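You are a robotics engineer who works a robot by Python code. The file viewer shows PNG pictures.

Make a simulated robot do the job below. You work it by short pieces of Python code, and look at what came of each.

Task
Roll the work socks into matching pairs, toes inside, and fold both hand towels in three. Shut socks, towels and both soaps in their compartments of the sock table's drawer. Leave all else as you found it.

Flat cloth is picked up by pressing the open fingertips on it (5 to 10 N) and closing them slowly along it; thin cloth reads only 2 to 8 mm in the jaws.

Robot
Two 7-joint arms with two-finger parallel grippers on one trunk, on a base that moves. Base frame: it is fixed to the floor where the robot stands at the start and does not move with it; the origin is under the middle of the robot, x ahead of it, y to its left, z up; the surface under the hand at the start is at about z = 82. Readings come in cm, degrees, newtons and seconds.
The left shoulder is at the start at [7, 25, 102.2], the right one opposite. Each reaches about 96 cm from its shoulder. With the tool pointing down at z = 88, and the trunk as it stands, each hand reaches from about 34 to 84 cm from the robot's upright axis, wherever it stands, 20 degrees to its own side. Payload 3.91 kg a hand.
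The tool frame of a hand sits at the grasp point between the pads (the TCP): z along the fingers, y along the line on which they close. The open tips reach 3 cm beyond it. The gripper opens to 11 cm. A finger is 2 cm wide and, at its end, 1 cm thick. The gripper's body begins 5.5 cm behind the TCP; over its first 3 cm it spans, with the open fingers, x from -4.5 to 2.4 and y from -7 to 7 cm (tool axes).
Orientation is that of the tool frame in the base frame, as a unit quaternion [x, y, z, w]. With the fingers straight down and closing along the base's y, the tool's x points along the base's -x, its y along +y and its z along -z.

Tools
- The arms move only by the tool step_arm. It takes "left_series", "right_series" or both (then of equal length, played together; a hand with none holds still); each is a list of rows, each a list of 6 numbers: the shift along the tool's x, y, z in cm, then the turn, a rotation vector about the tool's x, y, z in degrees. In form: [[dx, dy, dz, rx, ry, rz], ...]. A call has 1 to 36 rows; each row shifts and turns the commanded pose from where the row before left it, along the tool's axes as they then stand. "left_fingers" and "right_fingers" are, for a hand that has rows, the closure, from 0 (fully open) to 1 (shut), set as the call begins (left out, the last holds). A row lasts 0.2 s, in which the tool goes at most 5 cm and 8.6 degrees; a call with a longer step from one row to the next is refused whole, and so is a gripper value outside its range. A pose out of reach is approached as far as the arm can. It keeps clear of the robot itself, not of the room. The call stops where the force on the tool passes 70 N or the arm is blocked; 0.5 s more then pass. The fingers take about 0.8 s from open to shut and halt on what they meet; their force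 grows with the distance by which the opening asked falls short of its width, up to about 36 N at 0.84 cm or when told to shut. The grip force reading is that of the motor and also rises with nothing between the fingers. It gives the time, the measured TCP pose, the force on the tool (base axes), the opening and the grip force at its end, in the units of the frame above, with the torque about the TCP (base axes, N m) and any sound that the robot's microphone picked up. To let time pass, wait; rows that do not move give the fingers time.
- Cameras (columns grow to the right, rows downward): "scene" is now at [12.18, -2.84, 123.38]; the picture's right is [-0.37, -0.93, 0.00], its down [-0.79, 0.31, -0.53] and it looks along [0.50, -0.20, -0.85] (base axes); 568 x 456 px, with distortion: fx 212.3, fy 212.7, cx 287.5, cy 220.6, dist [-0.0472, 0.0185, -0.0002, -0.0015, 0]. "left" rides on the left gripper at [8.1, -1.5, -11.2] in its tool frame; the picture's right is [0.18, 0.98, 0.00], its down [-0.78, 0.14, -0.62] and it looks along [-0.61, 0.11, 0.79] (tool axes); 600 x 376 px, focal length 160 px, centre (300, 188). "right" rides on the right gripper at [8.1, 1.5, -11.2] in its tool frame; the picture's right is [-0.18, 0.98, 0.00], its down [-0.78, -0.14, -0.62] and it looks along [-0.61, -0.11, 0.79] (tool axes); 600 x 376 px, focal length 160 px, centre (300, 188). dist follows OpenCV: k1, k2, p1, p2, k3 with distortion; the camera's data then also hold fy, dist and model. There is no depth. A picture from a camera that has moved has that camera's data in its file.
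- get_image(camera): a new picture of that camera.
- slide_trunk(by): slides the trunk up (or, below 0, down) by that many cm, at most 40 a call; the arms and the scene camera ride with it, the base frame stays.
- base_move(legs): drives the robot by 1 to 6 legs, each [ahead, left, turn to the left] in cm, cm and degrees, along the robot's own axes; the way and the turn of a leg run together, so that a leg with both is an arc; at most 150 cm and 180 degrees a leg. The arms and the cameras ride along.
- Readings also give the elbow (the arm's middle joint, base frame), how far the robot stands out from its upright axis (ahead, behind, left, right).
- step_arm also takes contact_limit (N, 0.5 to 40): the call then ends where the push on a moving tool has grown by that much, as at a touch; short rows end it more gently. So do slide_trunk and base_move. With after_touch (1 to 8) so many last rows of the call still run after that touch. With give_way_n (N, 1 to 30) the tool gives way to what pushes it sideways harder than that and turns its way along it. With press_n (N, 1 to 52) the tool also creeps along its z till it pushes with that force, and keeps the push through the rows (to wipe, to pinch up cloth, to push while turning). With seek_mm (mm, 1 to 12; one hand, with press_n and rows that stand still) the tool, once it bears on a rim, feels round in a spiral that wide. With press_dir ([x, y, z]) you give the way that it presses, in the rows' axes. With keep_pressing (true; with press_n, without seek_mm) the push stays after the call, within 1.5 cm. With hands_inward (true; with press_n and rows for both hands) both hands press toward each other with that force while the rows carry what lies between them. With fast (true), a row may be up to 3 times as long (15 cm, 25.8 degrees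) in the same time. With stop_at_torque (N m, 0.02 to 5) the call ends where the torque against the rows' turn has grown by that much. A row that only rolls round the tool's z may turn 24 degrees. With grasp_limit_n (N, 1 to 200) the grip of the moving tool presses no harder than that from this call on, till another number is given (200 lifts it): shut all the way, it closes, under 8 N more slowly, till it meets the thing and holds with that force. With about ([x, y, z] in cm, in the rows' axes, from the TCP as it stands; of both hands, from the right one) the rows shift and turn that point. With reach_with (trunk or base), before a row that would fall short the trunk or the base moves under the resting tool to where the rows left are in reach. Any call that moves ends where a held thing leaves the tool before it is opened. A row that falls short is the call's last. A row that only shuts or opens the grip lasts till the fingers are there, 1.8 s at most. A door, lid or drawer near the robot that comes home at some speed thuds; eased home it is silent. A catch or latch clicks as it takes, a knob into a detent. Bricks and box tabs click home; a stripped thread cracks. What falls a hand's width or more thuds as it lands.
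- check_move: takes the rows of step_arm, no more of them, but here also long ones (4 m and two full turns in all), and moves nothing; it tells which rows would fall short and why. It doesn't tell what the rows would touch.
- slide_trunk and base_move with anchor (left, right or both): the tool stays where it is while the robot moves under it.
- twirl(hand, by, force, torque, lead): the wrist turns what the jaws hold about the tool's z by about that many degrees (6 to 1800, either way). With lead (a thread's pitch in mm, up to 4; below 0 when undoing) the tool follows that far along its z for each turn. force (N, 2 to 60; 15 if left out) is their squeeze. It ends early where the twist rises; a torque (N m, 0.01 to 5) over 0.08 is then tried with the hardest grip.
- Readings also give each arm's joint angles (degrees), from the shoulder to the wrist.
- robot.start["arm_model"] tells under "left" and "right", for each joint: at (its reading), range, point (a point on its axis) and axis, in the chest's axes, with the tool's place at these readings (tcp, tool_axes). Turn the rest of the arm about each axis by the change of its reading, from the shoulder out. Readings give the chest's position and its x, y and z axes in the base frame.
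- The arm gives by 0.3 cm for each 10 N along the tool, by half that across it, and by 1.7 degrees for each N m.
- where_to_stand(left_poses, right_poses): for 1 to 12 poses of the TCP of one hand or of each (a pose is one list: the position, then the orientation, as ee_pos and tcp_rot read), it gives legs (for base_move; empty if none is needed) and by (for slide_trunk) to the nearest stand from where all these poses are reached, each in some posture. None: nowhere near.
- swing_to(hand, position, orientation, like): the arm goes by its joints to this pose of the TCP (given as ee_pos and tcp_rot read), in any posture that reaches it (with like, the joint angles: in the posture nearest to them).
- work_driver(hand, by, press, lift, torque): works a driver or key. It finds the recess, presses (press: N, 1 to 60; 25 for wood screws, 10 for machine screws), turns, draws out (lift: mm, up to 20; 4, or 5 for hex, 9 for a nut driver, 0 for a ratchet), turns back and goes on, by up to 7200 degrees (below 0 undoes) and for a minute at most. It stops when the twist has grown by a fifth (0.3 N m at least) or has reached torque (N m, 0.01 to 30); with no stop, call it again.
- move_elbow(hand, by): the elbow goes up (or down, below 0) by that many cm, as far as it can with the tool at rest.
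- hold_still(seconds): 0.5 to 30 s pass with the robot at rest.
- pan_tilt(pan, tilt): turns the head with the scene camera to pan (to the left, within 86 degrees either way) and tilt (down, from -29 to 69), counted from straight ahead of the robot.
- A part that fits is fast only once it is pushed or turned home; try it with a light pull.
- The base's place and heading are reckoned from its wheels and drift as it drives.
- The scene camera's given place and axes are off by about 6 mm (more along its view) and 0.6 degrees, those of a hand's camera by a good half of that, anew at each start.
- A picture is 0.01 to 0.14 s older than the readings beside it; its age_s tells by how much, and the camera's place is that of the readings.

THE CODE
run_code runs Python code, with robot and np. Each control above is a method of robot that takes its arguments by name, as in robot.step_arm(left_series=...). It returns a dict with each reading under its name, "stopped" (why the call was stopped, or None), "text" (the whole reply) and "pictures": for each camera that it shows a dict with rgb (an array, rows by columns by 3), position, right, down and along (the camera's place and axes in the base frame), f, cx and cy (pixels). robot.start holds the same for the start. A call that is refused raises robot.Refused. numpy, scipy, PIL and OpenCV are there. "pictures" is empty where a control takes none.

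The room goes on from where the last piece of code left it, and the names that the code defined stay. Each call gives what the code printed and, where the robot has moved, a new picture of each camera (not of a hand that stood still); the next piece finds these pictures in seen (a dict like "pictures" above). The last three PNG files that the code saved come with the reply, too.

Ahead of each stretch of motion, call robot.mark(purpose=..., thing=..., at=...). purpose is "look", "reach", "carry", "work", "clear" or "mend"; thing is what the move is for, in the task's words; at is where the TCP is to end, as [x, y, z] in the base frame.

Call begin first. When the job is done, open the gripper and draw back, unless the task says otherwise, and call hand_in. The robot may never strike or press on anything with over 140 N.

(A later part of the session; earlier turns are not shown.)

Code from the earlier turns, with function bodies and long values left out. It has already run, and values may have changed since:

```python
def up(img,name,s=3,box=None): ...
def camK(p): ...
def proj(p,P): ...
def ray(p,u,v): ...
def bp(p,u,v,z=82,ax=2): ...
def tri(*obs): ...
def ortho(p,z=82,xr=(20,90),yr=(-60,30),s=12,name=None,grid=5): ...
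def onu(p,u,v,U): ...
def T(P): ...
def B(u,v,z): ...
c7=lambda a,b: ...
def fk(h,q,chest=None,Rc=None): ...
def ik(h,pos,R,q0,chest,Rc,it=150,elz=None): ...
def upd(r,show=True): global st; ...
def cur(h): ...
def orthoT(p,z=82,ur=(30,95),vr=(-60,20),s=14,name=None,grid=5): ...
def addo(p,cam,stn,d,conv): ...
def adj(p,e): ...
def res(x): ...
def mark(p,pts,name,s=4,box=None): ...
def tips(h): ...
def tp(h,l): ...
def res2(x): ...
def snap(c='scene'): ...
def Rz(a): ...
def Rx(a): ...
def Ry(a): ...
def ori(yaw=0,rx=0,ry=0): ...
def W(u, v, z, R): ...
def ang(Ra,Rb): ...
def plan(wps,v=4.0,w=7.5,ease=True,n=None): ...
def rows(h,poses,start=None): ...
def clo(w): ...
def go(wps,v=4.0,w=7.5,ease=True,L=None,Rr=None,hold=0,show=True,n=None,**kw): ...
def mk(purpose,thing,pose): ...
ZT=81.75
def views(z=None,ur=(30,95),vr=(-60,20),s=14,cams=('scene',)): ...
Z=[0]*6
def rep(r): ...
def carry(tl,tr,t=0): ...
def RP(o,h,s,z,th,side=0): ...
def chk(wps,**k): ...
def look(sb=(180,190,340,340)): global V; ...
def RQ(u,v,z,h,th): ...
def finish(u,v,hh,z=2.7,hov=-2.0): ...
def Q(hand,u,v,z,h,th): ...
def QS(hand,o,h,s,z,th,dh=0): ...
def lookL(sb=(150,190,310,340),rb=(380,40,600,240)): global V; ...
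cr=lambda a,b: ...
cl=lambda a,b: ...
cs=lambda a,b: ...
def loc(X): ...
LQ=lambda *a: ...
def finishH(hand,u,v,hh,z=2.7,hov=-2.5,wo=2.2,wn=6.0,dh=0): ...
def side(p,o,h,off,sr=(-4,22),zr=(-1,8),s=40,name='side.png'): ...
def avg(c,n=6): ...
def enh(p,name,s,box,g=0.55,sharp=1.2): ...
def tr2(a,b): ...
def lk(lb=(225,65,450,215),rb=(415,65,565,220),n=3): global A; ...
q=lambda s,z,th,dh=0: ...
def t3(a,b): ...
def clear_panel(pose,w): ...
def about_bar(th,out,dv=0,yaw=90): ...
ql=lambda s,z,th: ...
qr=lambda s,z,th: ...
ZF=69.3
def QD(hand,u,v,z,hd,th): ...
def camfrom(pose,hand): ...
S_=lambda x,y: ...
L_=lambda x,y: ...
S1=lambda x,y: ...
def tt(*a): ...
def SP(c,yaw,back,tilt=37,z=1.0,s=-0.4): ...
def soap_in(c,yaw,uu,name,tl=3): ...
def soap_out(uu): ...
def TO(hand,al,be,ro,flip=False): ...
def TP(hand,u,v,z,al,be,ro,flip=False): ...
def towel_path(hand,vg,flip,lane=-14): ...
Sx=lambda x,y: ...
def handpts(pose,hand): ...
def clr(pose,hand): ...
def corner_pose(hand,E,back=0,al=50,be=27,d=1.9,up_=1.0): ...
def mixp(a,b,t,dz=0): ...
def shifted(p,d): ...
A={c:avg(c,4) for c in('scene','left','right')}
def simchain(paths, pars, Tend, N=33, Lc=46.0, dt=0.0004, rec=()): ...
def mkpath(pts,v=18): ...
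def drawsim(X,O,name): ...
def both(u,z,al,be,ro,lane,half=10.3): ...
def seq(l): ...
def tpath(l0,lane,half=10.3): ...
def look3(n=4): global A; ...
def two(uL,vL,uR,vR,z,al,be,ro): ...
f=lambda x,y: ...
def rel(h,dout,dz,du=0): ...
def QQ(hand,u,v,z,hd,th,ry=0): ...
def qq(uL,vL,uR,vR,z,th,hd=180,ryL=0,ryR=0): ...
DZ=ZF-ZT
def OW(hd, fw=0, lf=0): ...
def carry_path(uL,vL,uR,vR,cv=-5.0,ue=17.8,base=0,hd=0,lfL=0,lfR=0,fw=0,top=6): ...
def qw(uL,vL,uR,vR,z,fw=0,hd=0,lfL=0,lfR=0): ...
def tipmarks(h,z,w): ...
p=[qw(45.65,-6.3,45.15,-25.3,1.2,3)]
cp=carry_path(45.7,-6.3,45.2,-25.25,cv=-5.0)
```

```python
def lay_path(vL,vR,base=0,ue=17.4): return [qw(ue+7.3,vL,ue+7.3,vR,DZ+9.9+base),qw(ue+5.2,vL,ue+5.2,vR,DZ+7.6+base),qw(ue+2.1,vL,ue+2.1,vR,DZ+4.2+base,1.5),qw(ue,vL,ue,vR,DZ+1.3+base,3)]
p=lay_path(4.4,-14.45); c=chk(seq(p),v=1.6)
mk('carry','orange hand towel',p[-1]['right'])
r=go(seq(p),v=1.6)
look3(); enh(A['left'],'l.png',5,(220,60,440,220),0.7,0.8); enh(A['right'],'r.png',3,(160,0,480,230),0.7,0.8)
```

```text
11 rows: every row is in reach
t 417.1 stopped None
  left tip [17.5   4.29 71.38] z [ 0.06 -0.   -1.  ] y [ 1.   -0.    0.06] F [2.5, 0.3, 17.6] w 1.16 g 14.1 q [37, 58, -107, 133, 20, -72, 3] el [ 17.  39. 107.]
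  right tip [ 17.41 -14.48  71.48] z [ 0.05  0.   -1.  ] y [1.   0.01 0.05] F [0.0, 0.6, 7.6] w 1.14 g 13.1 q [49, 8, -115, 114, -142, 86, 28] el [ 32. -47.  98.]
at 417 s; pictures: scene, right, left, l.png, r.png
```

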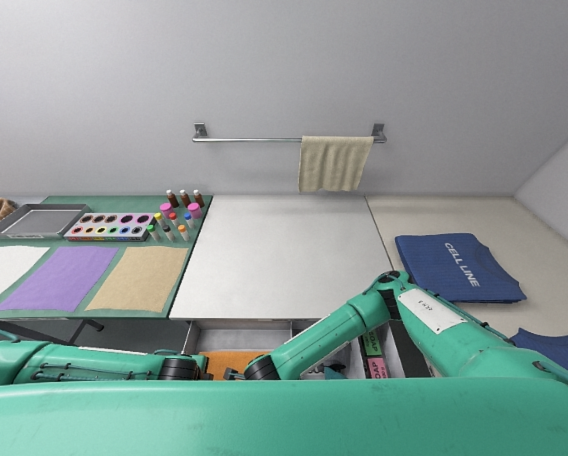

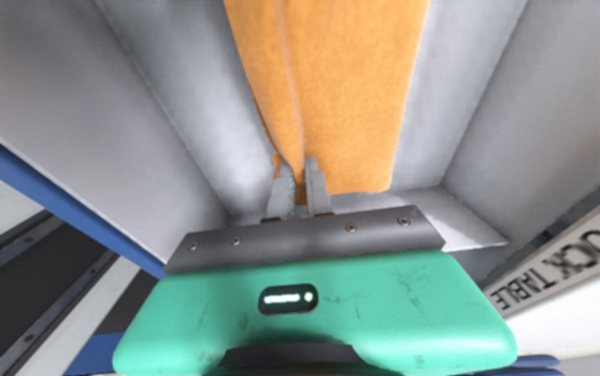

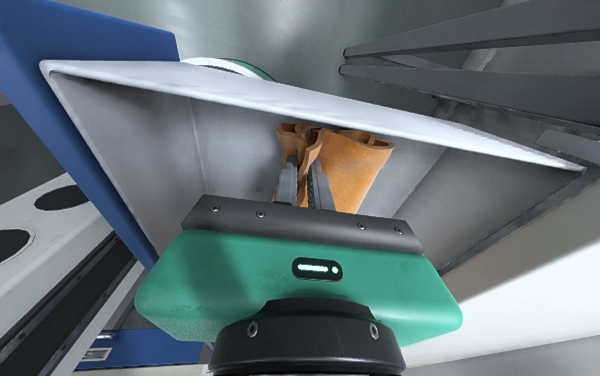

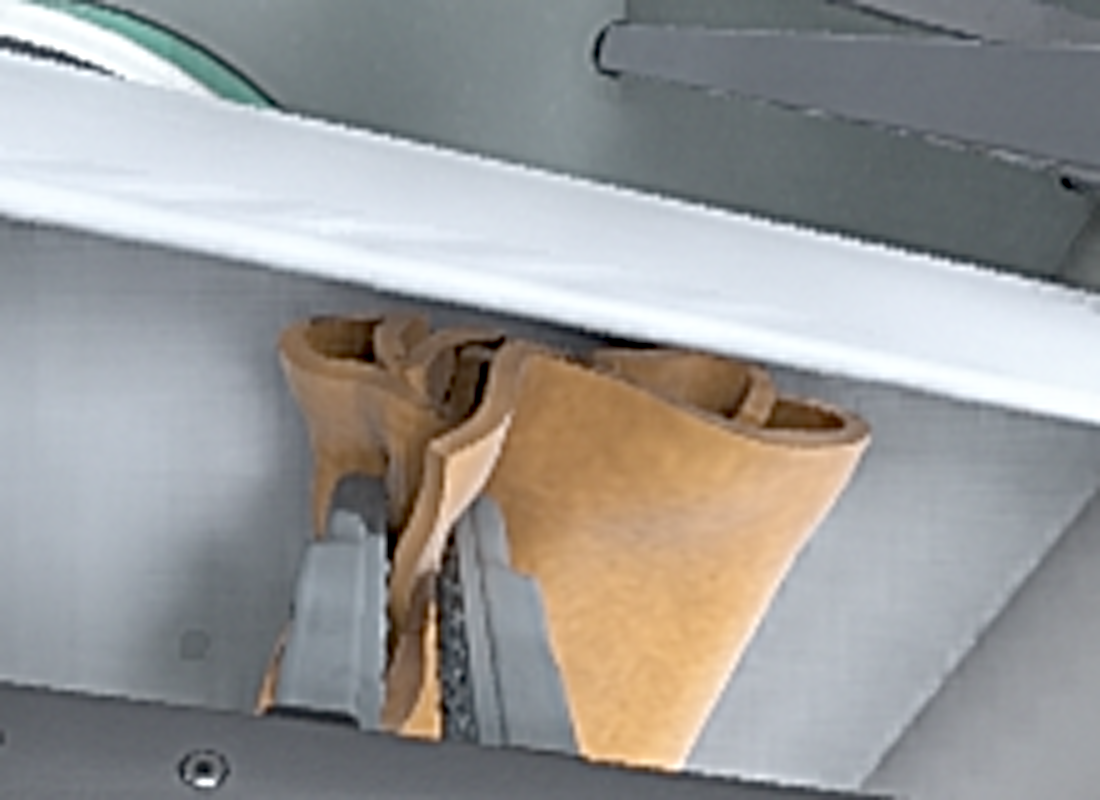

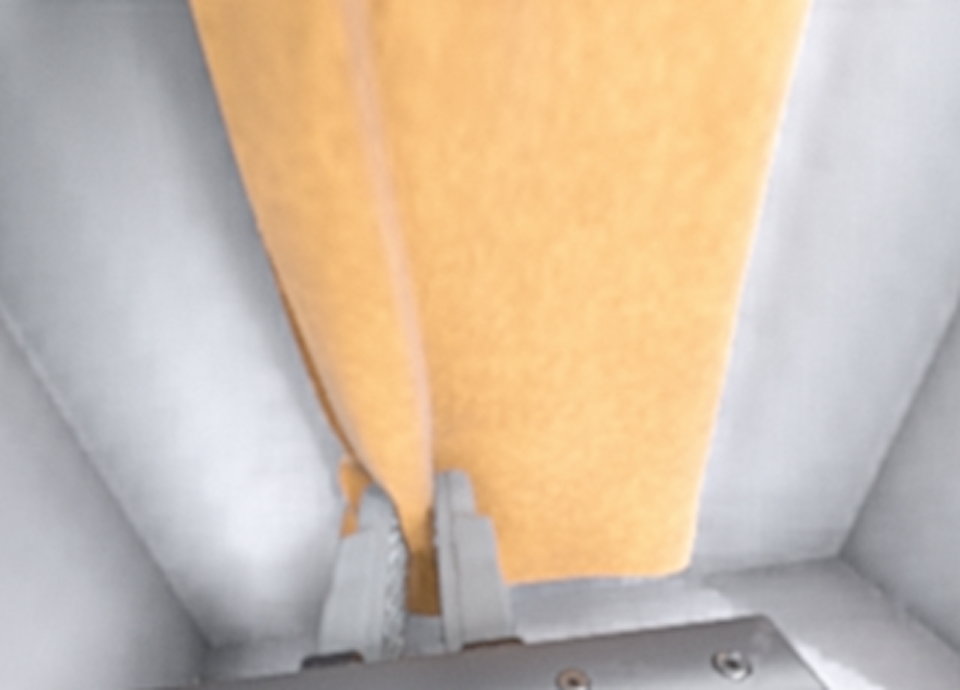

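```python
mk('work','orange hand towel',cur('right'))
r=upd(robot.step_arm(left_series=[[0,-0.1,-0.3,0,0,0],[0,-0.2,0,0,0,0],Z],right_series=[[0,-0.1,0,0,0,0],[0,-0.2,0,0,0,0],Z],left_fingers=clo(3.0),right_fingers=clo(3.0),press_n=6))
look3(); enh(A['left'],'l.png',5,(220,60,440,220),0.7,0.8); enh(A['right'],'r.png',3,(160,0,480,230),0.9,0.8)
```

```text
t 418.1 stopped None
  left tip [17.06  4.38 71.43] z [ 0.05 -0.   -1.  ] y [ 1.   -0.01  0.05] F [0.3, -0.8, 6.4] w 2.98 g 0.3 q [37, 58, -108, 134, 20, -72, 3] el [ 16.  39. 107.]
  right tip [ 17.17 -14.47  71.4 ] z [ 0.05  0.   -1.  ] y [1.   0.01 0.05] F [0.7, 1.2, 3.6] w 3.04 g 0.2 q [49, 7, -115, 114, -142, 86, 28] el [ 32. -47.  98.]
at 418 s; pictures: scene, right, left, l.png, r.png
```

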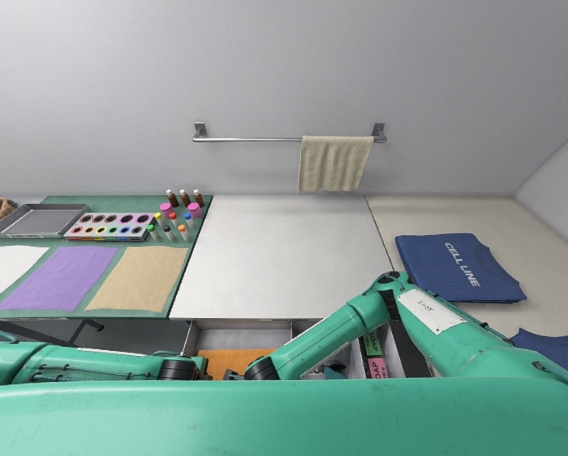

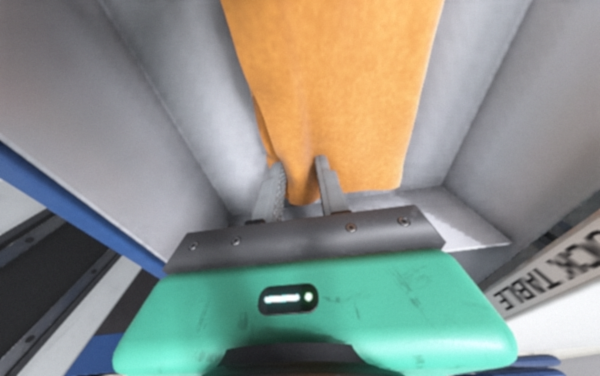

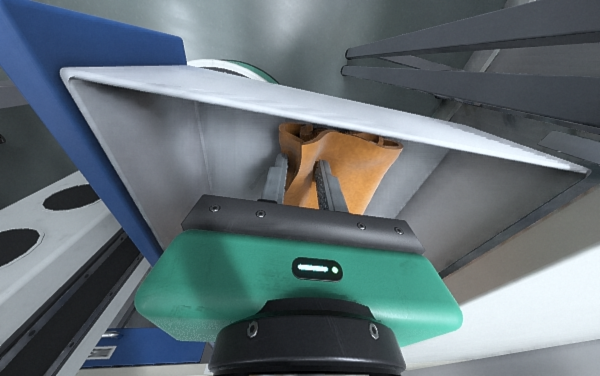

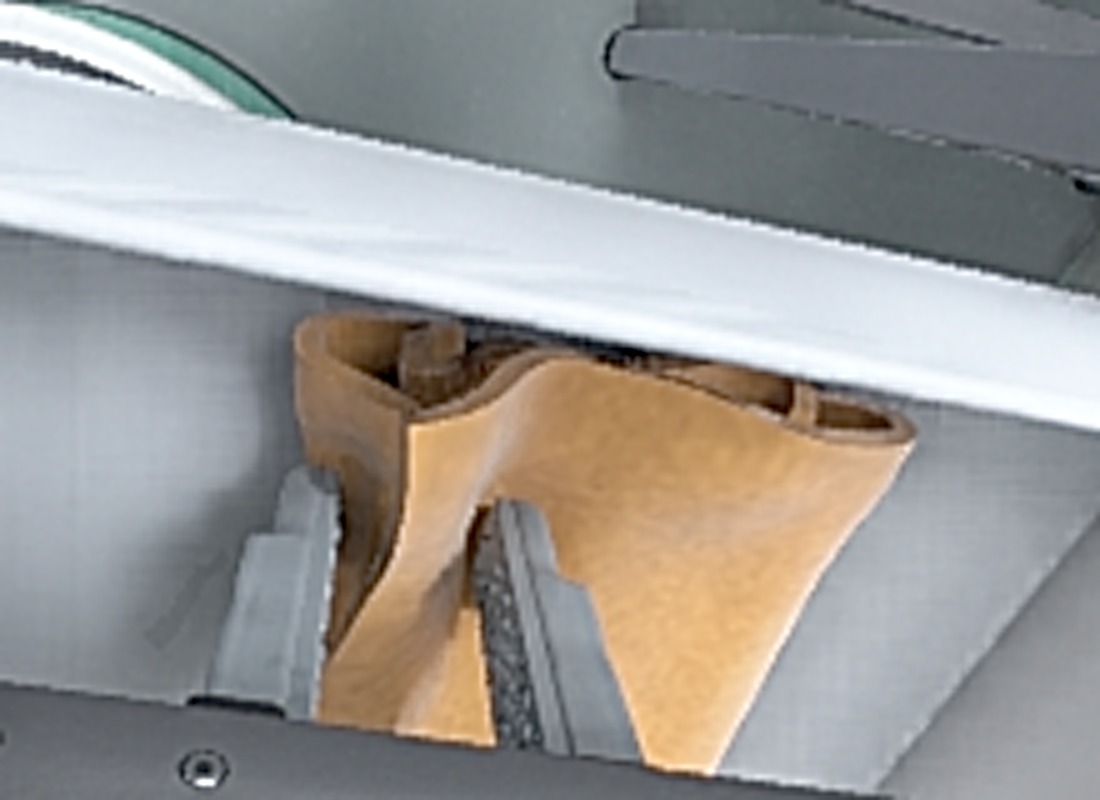

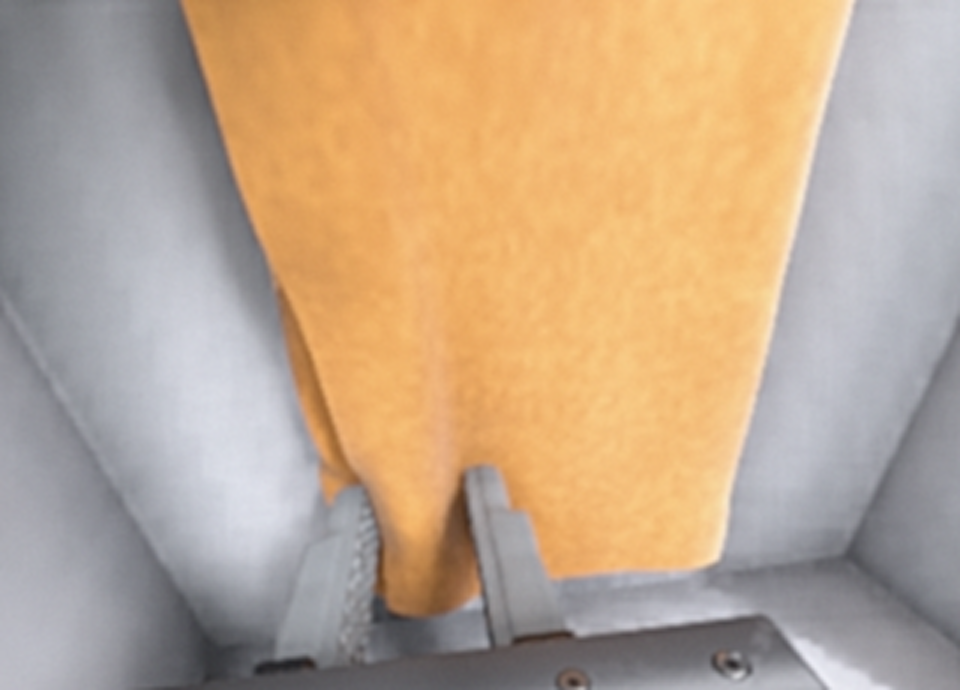

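```python
p=[qw(17.3,4.4,17.3,-14.45,DZ+6.5,3)]
mk('clear','orange hand towel',p[-1]['right'])
r=go(seq(p),v=1.8)
look3(); enh(A['left'],'l.png',7,(240,70,410,190),0.7,0.8); enh(A['right'],'r.png',3,(160,0,480,230),0.9,0.8)
```

```text
t 420.0 stopped None
  left tip [17.34  4.32 75.85] z [ 0.05 -0.   -1.  ] y [1.   0.   0.05] F [-0.3, -0.1, -0.4] w 2.96 g 0.1 q [39, 60, -106, 140, 23, -77, 3] el [ 16.  40. 108.]
  right tip [ 17.17 -14.52  76.45] z [ 0.05  0.   -1.  ] y [1.   0.   0.05] F [-0.1, 0.1, 0.1] w 3.04 g 0.1 q [51, 7, -112, 121, -138, 92, 31] el [ 34. -47. 100.]
at 420 s; pictures: scene, right, left, l.png, r.png
```

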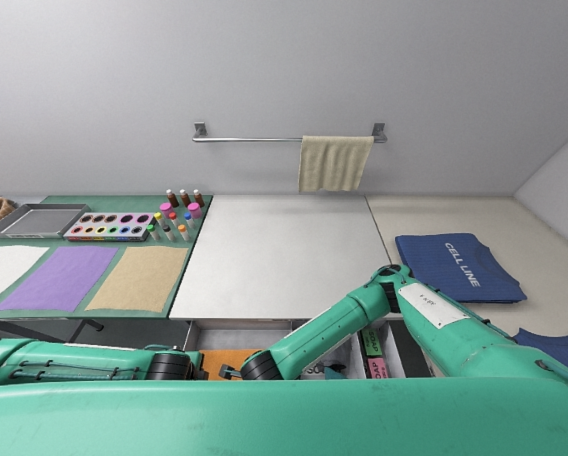

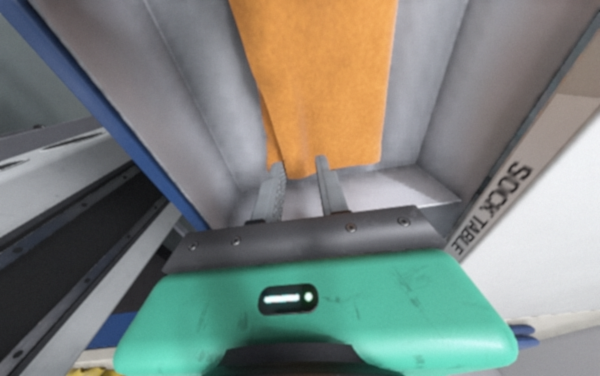

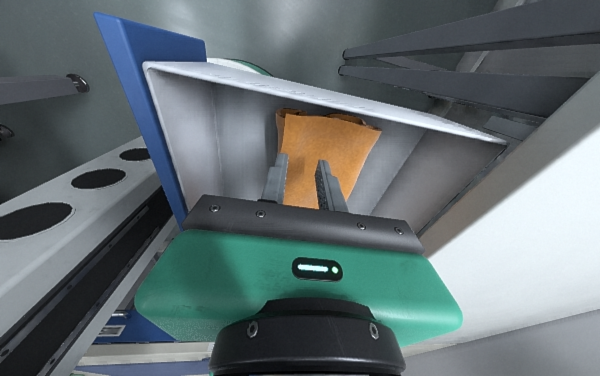

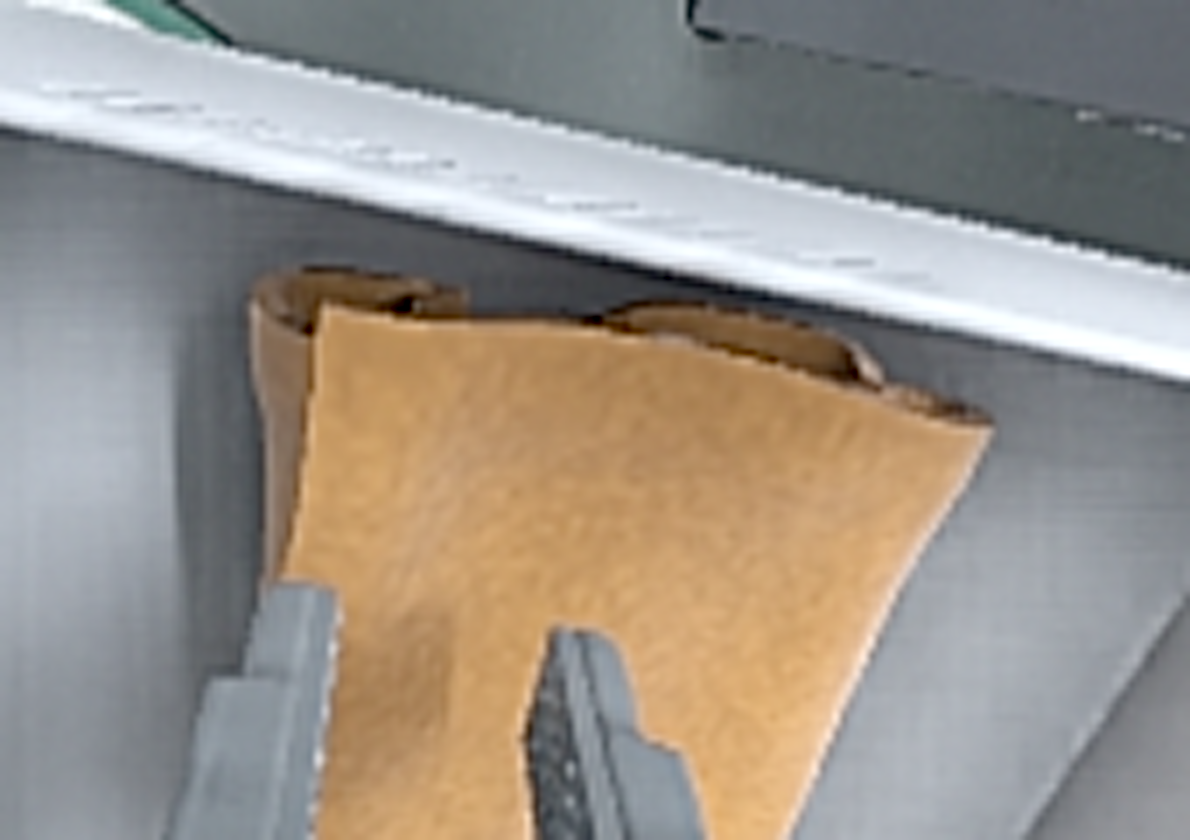

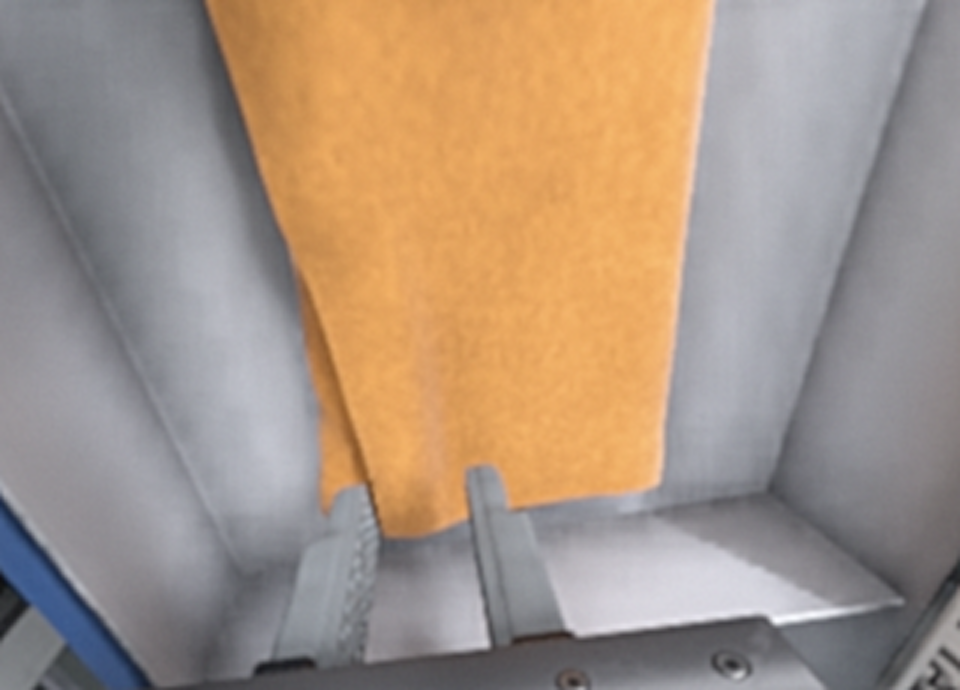

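```python
def onv(p,x,y,V):
    c,r=ray(p,x,y); a=T(c); b=T(c+r); return a+(b-a)*(V-a[1])/(b[1]-a[1])
f=lambda x,y:(240+x/7-.5,70+y/7-.5)
for nm,q in(('far',f(993,428)),('Acorner',f(880,385)),('Bcorner',f(322,307)),('crease',f(252,300)),('tuck',f(468,295)),('low',f(600,318))):
    print(nm,[T(bp(A['left'],*q,z)).round(1)[:2].tolist() for z in(70,71,72,73)])
f=lambda x,y:(160+x/3-.5,y/3-.5)
for nm,q in(('farR',f(660,485)),('farM',f(712,3)),('BcornerR',f(385,535)),('creaseR',f(322,505)),('join',f(292,255)),('nearM',f(208,3))):
    print(nm,[T(bp(A['right'],*q,z)).round(1)[:2].tolist() for z in(71,72,73)])
Lh=avg('left',12); enh(Lh,'l.png',12,(270,95,390,145),0.55,1.0)
```

```text
far [[27.6, 7.5], [27.0, 7.8], [26.3, 8.0], [25.7, 8.2]]
Acorner [[25.2, 7.9], [24.7, 8.1], [24.2, 8.3], [23.6, 8.5]]
Bcorner [[15.3, 7.5], [15.2, 7.7], [15.2, 7.9], [15.2, 8.2]]
crease [[14.1, 7.4], [14.2, 7.6], [14.2, 7.9], [14.2, 8.1]]
tuck [[17.6, 8.1], [17.5, 8.3], [17.4, 8.5], [17.2, 8.7]]
low [[19.9, 8.1], [19.7, 8.3], [19.4, 8.5], [19.2, 8.7]]
farR [[27.6, -18.8], [27.1, -18.1], [26.6, -17.5]]
farM [[27.2, -4.0], [26.7, -4.1], [26.2, -4.3]]
BcornerR [[14.8, -18.9], [15.0, -18.2], [15.2, -17.6]]
creaseR [[12.4, -16.7], [12.7, -16.2], [13.0, -15.6]]
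join [[14.3, -7.4], [14.5, -7.4], [14.7, -7.3]]
nearM [[14.0, -1.8], [14.2, -2.0], [14.4, -2.3]]
at 420 s; pictures: l.png
```

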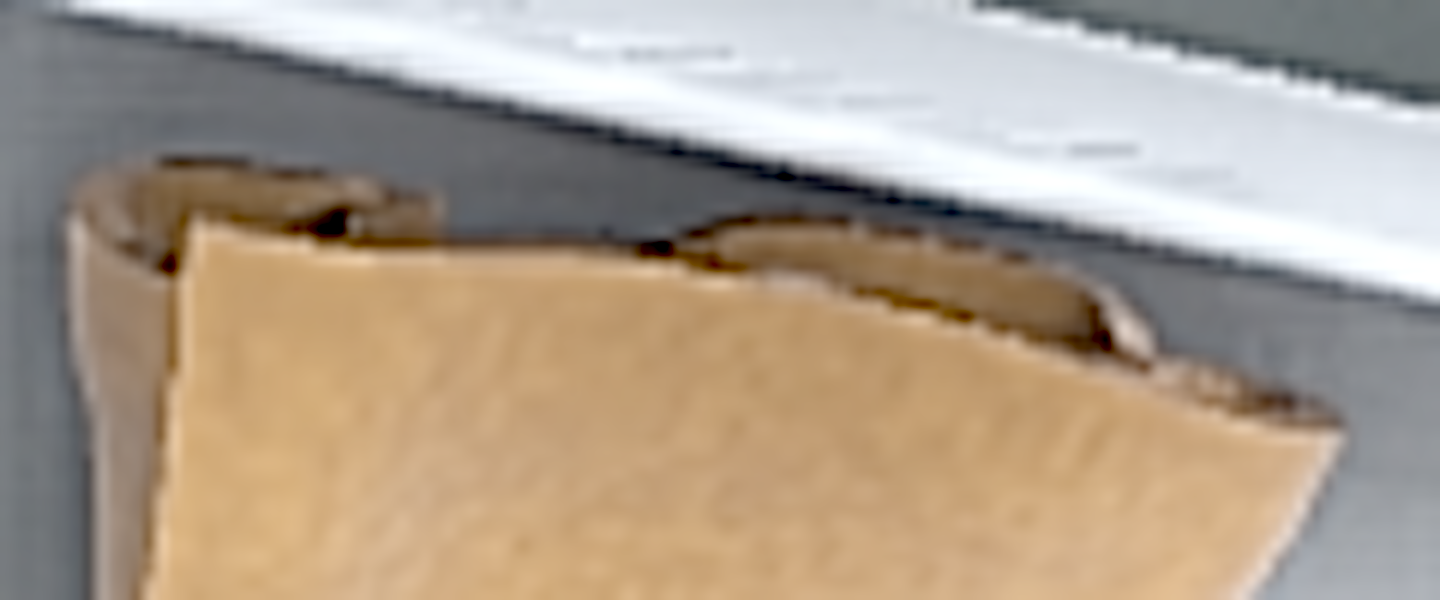

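```python
p=[qw(23.5,4.3,23.5,-14.5,DZ+3.4,-3)]
lift=[qw(23.5,4.3,23.5,-14.5,DZ+0.8,-3),qw(23.7,4.3,23.7,-14.5,DZ+5.5,0),qw(26,4.3,26,-14.5,DZ+10,3),qw(29.3,4.3,29.3,-14.5,DZ+11.8,8)]
lay=[qw(28,4.3,28,-14.5,DZ+9.6,12),qw(25,4.3,25,-14.5,DZ+6.6,18),qw(20.8,4.3,20.8,-14.5,DZ+2.6,25),qw(15.5,4.3,15.5,-14.5,DZ+3.0,5)]
c=chk(seq(p+lift+lay),v=2.5)
mk('mend','orange hand towel',p[-1]['right'])
r=go(seq(p),v=2.2,L=4.8,Rr=4.8)
look3(); mark(A['left'],tipmarks('left',70.5,4.8),'l.png',5,(200,70,420,220)); mark(A['right'],tipmarks('right',71,4.8),'r.png',4,(160,20,460,230))
```

```text
20 rows: every row is in reach
t 421.3 stopped None
  left tip [23.56  4.34 72.91] z [-0.05 -0.   -1.  ] y [ 1.    0.   -0.05] F [-0.2, 0.1, 0.2] w 4.77 g 0.1 q [46, 57, -103, 129, 41, -71, -6] el [ 20.  38. 109.]
  right tip [ 23.58 -14.57  73.48] z [-0.05 -0.01 -1.  ] y [ 1.   -0.01 -0.05] F [-0.1, 0.0, 0.7] w 4.85 g 0.0 q [54, 11, -107, 111, -130, 83, 18] el [ 35. -50. 101.]
at 421 s; pictures: scene, right, left, l.png, r.png
```

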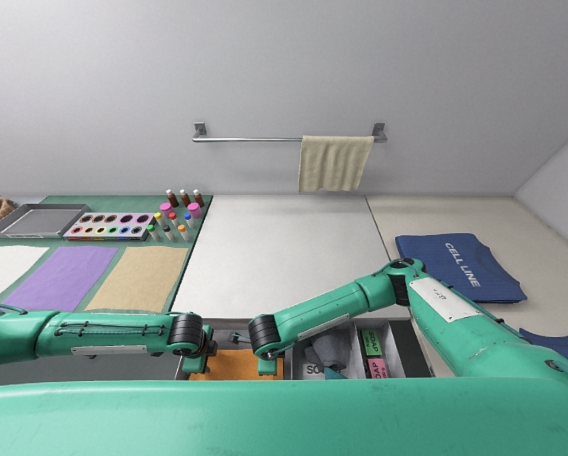

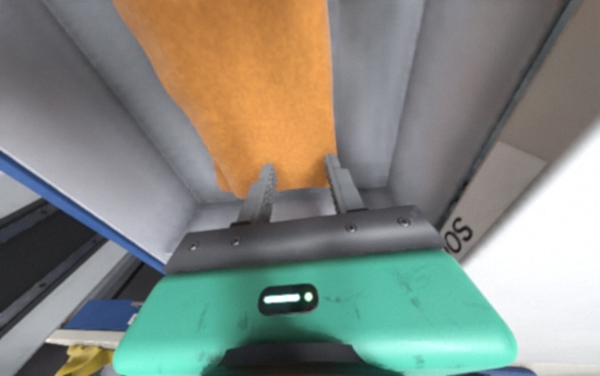

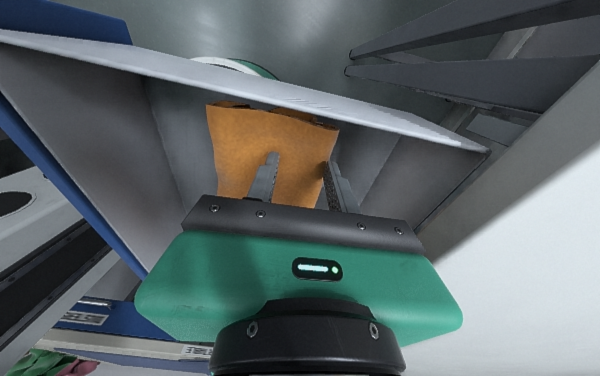

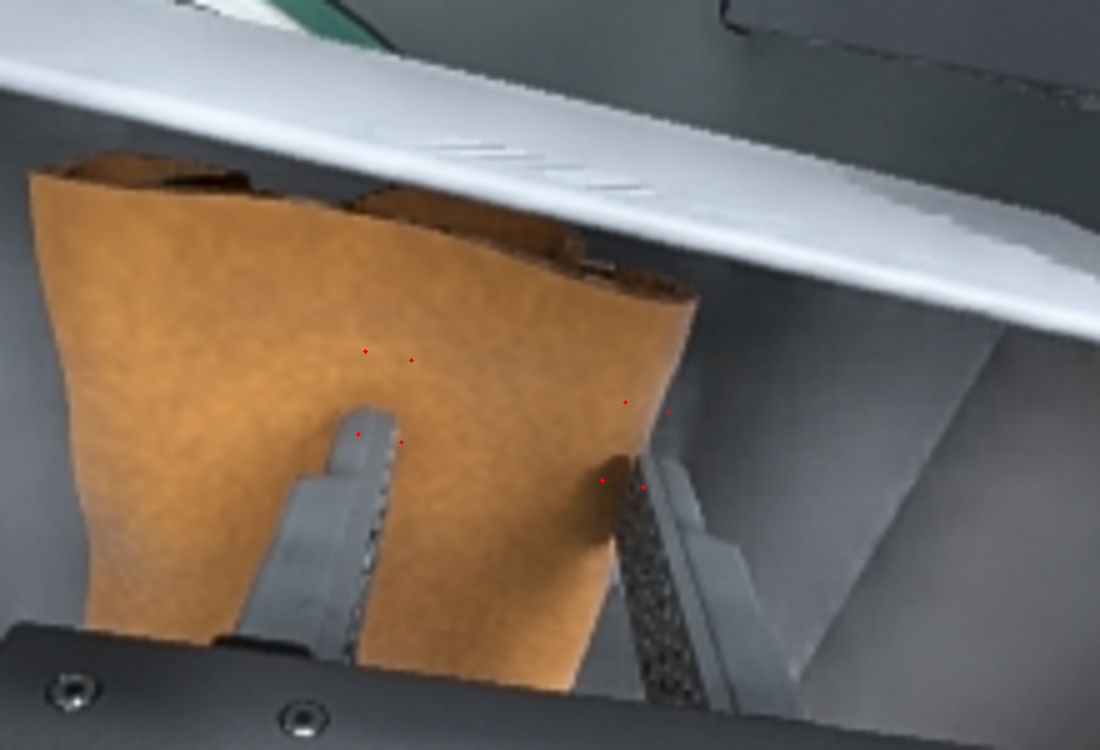

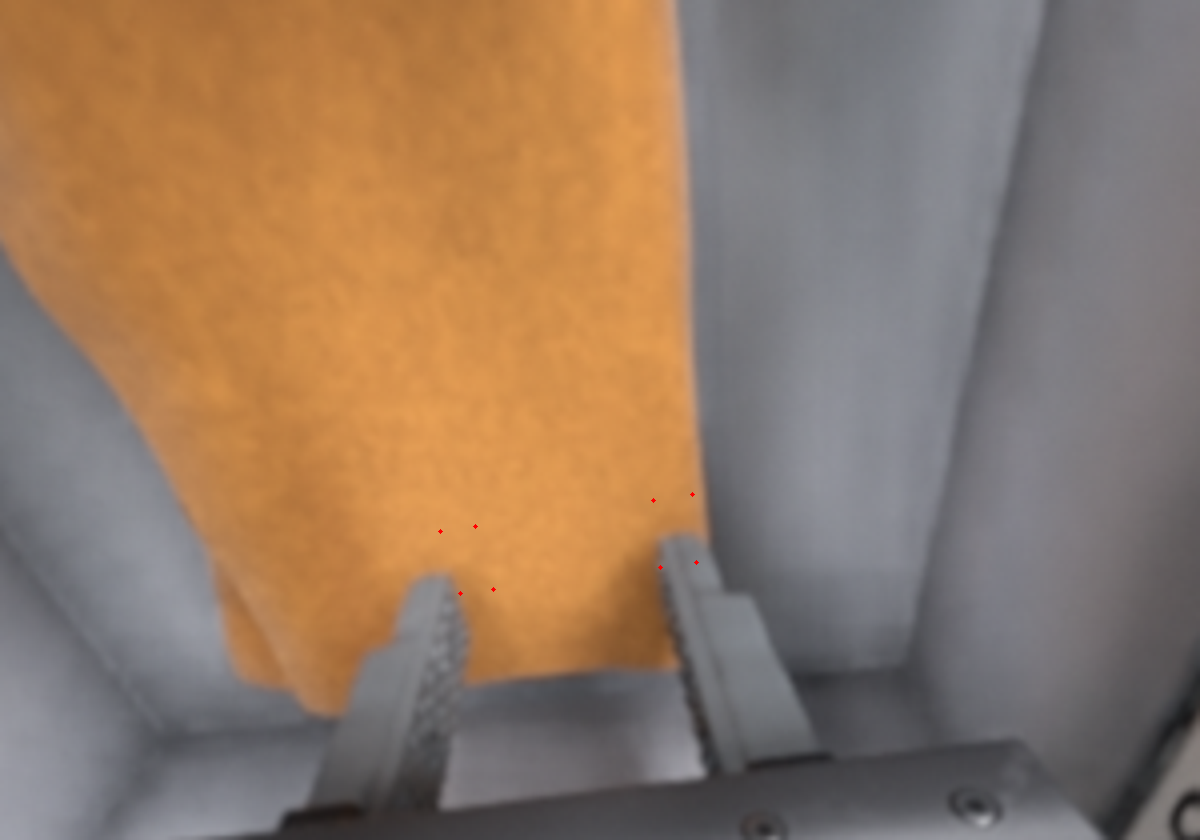

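```python
p=[qw(23.05,4.3,23.4,-14.5,DZ+1.35,-3)]
mk('mend','orange hand towel',p[-1]['right'])
r=go(seq(p),n=2,show=False)
r=upd(robot.step_arm(left_series=[Z]*4,right_series=[Z]*4,press_n=8))
r=upd(robot.step_arm(left_series=[Z]*6,right_series=[Z]*6,left_fingers=1,right_fingers=1,grasp_limit_n=15,press_n=8))
look3(); enh(A['left'],'l.png',5,(200,80,420,230),0.6,0.8); enh(A['right'],'r.png',4,(160,20,460,230),0.9,0.8)
```

```text
t 423.1 stopped None
  left tip [22.94  4.32 70.88] z [-0.06  0.01 -1.  ] y [ 1.   -0.01 -0.06] F [-0.4, -0.8, 6.9] w 4.75 g 0.0 q [44, 56, -104, 126, 39, -70, -7] el [ 20.  38. 108.]
  right tip [ 23.37 -14.44  71.38] z [-0.05  0.   -1.  ] y [ 1.    0.   -0.05] F [1.0, 0.2, 7.2] w 4.83 g 0.1 q [52, 11, -109, 109, -132, 80, 17] el [ 34. -50. 100.]
t 426.6 stopped None
  left tip [22.9   4.28 70.96] z [-0.05  0.01 -1.  ] y [ 1.   -0.01 -0.05] F [-1.1, -1.0, 8.5] w 1.63 g 12.7 q [44, 56, -103, 126, 38, -70, -6] el [ 20.  38. 108.]
  right tip [ 23.25 -14.34  71.42] z [-0.05  0.   -1.  ] y [ 1.   -0.   -0.05] F [-1.3, 0.5, 7.9] w 1.43 g 13.2 q [52, 11, -108, 108, -131, 81, 17] el [ 34. -50. 100.]
at 427 s; pictures: scene, right, left, l.png, r.png
```

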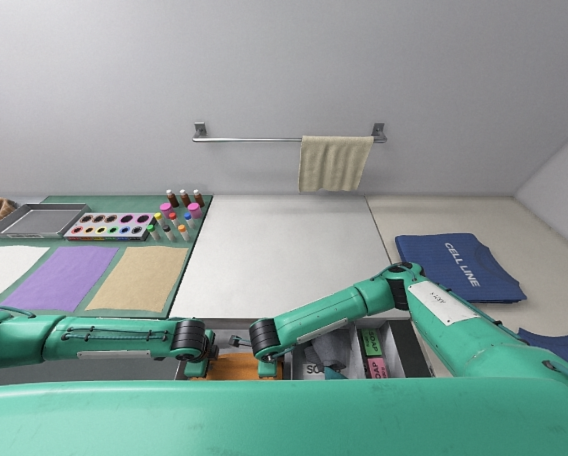

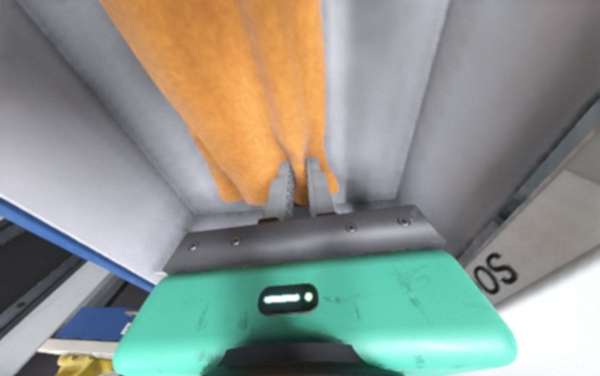

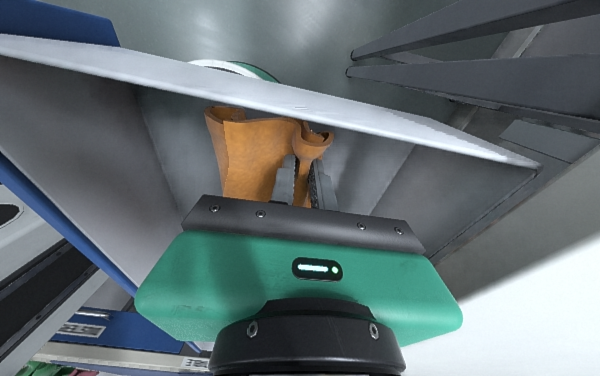

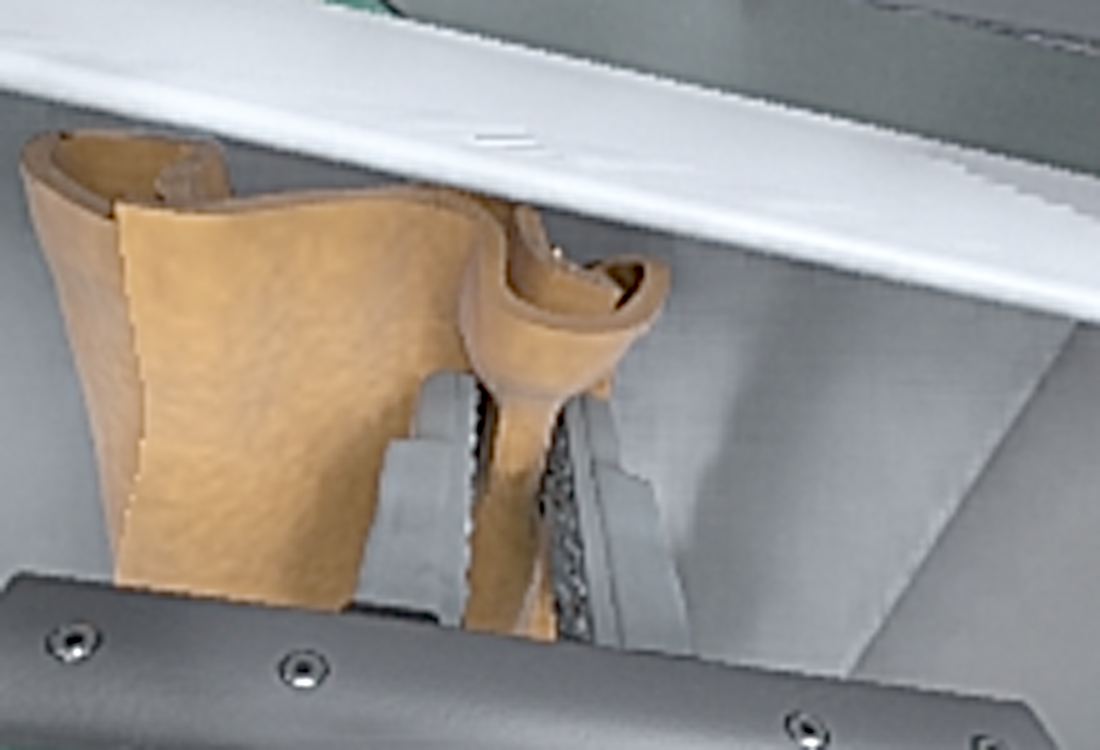

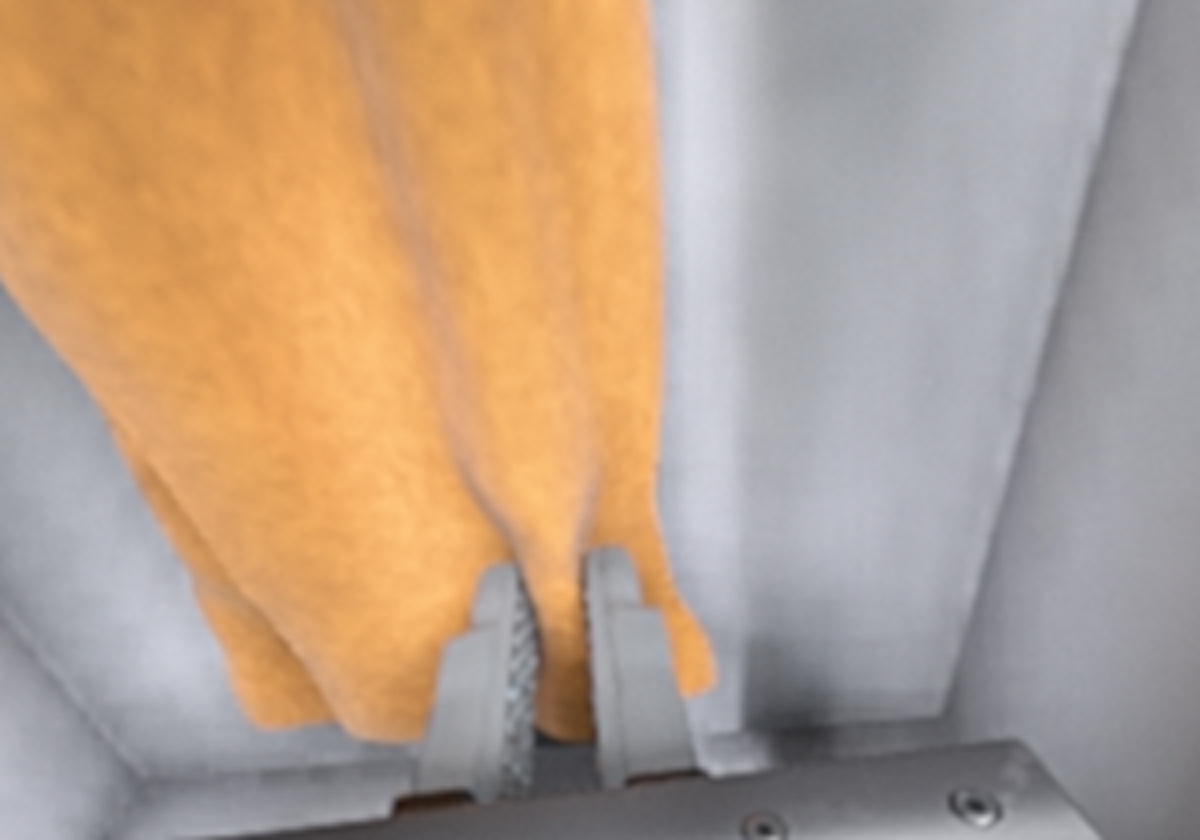

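```python
DZ=ZF-ZT+0.5
lift=[qw(23.0,4.3,23.3,-14.45,DZ+5.5,0),qw(25.5,4.3,25.6,-14.45,DZ+10,3),qw(29.0,4.3,29.0,-14.45,DZ+12,8)]
mk('mend','orange hand towel',lift[-1]['right'])
r=go(seq(lift),v=1.8)
look3(); enh(A['left'],'l.png',7,(240,70,400,200),0.6,0.8); enh(A['right'],'r.png',4,(160,20,460,230),0.9,0.8); enh(A['scene'],'s.png',6,(170,290,330,390),0.7,0.8)
```

```text
t 428.8 stopped None
  left tip [29.08  4.34 81.86] z [ 0.14 -0.   -0.99] y [0.99 0.   0.14] F [-0.1, -1.6, -0.5] w 1.29 g 12.5 q [52, 61, -96, 138, 40, -78, -5] el [ 20.  40. 112.]
  right tip [ 29.12 -14.49  82.27] z [ 0.14  0.   -0.99] y [0.99 0.   0.14] F [-0.4, 1.9, -0.1] w 1.33 g 12.2 q [62, 11, -103, 119, -131, 91, 21] el [ 38. -50. 106.]
at 429 s; pictures: scene, right, left, l.png, r.png, s.png
```

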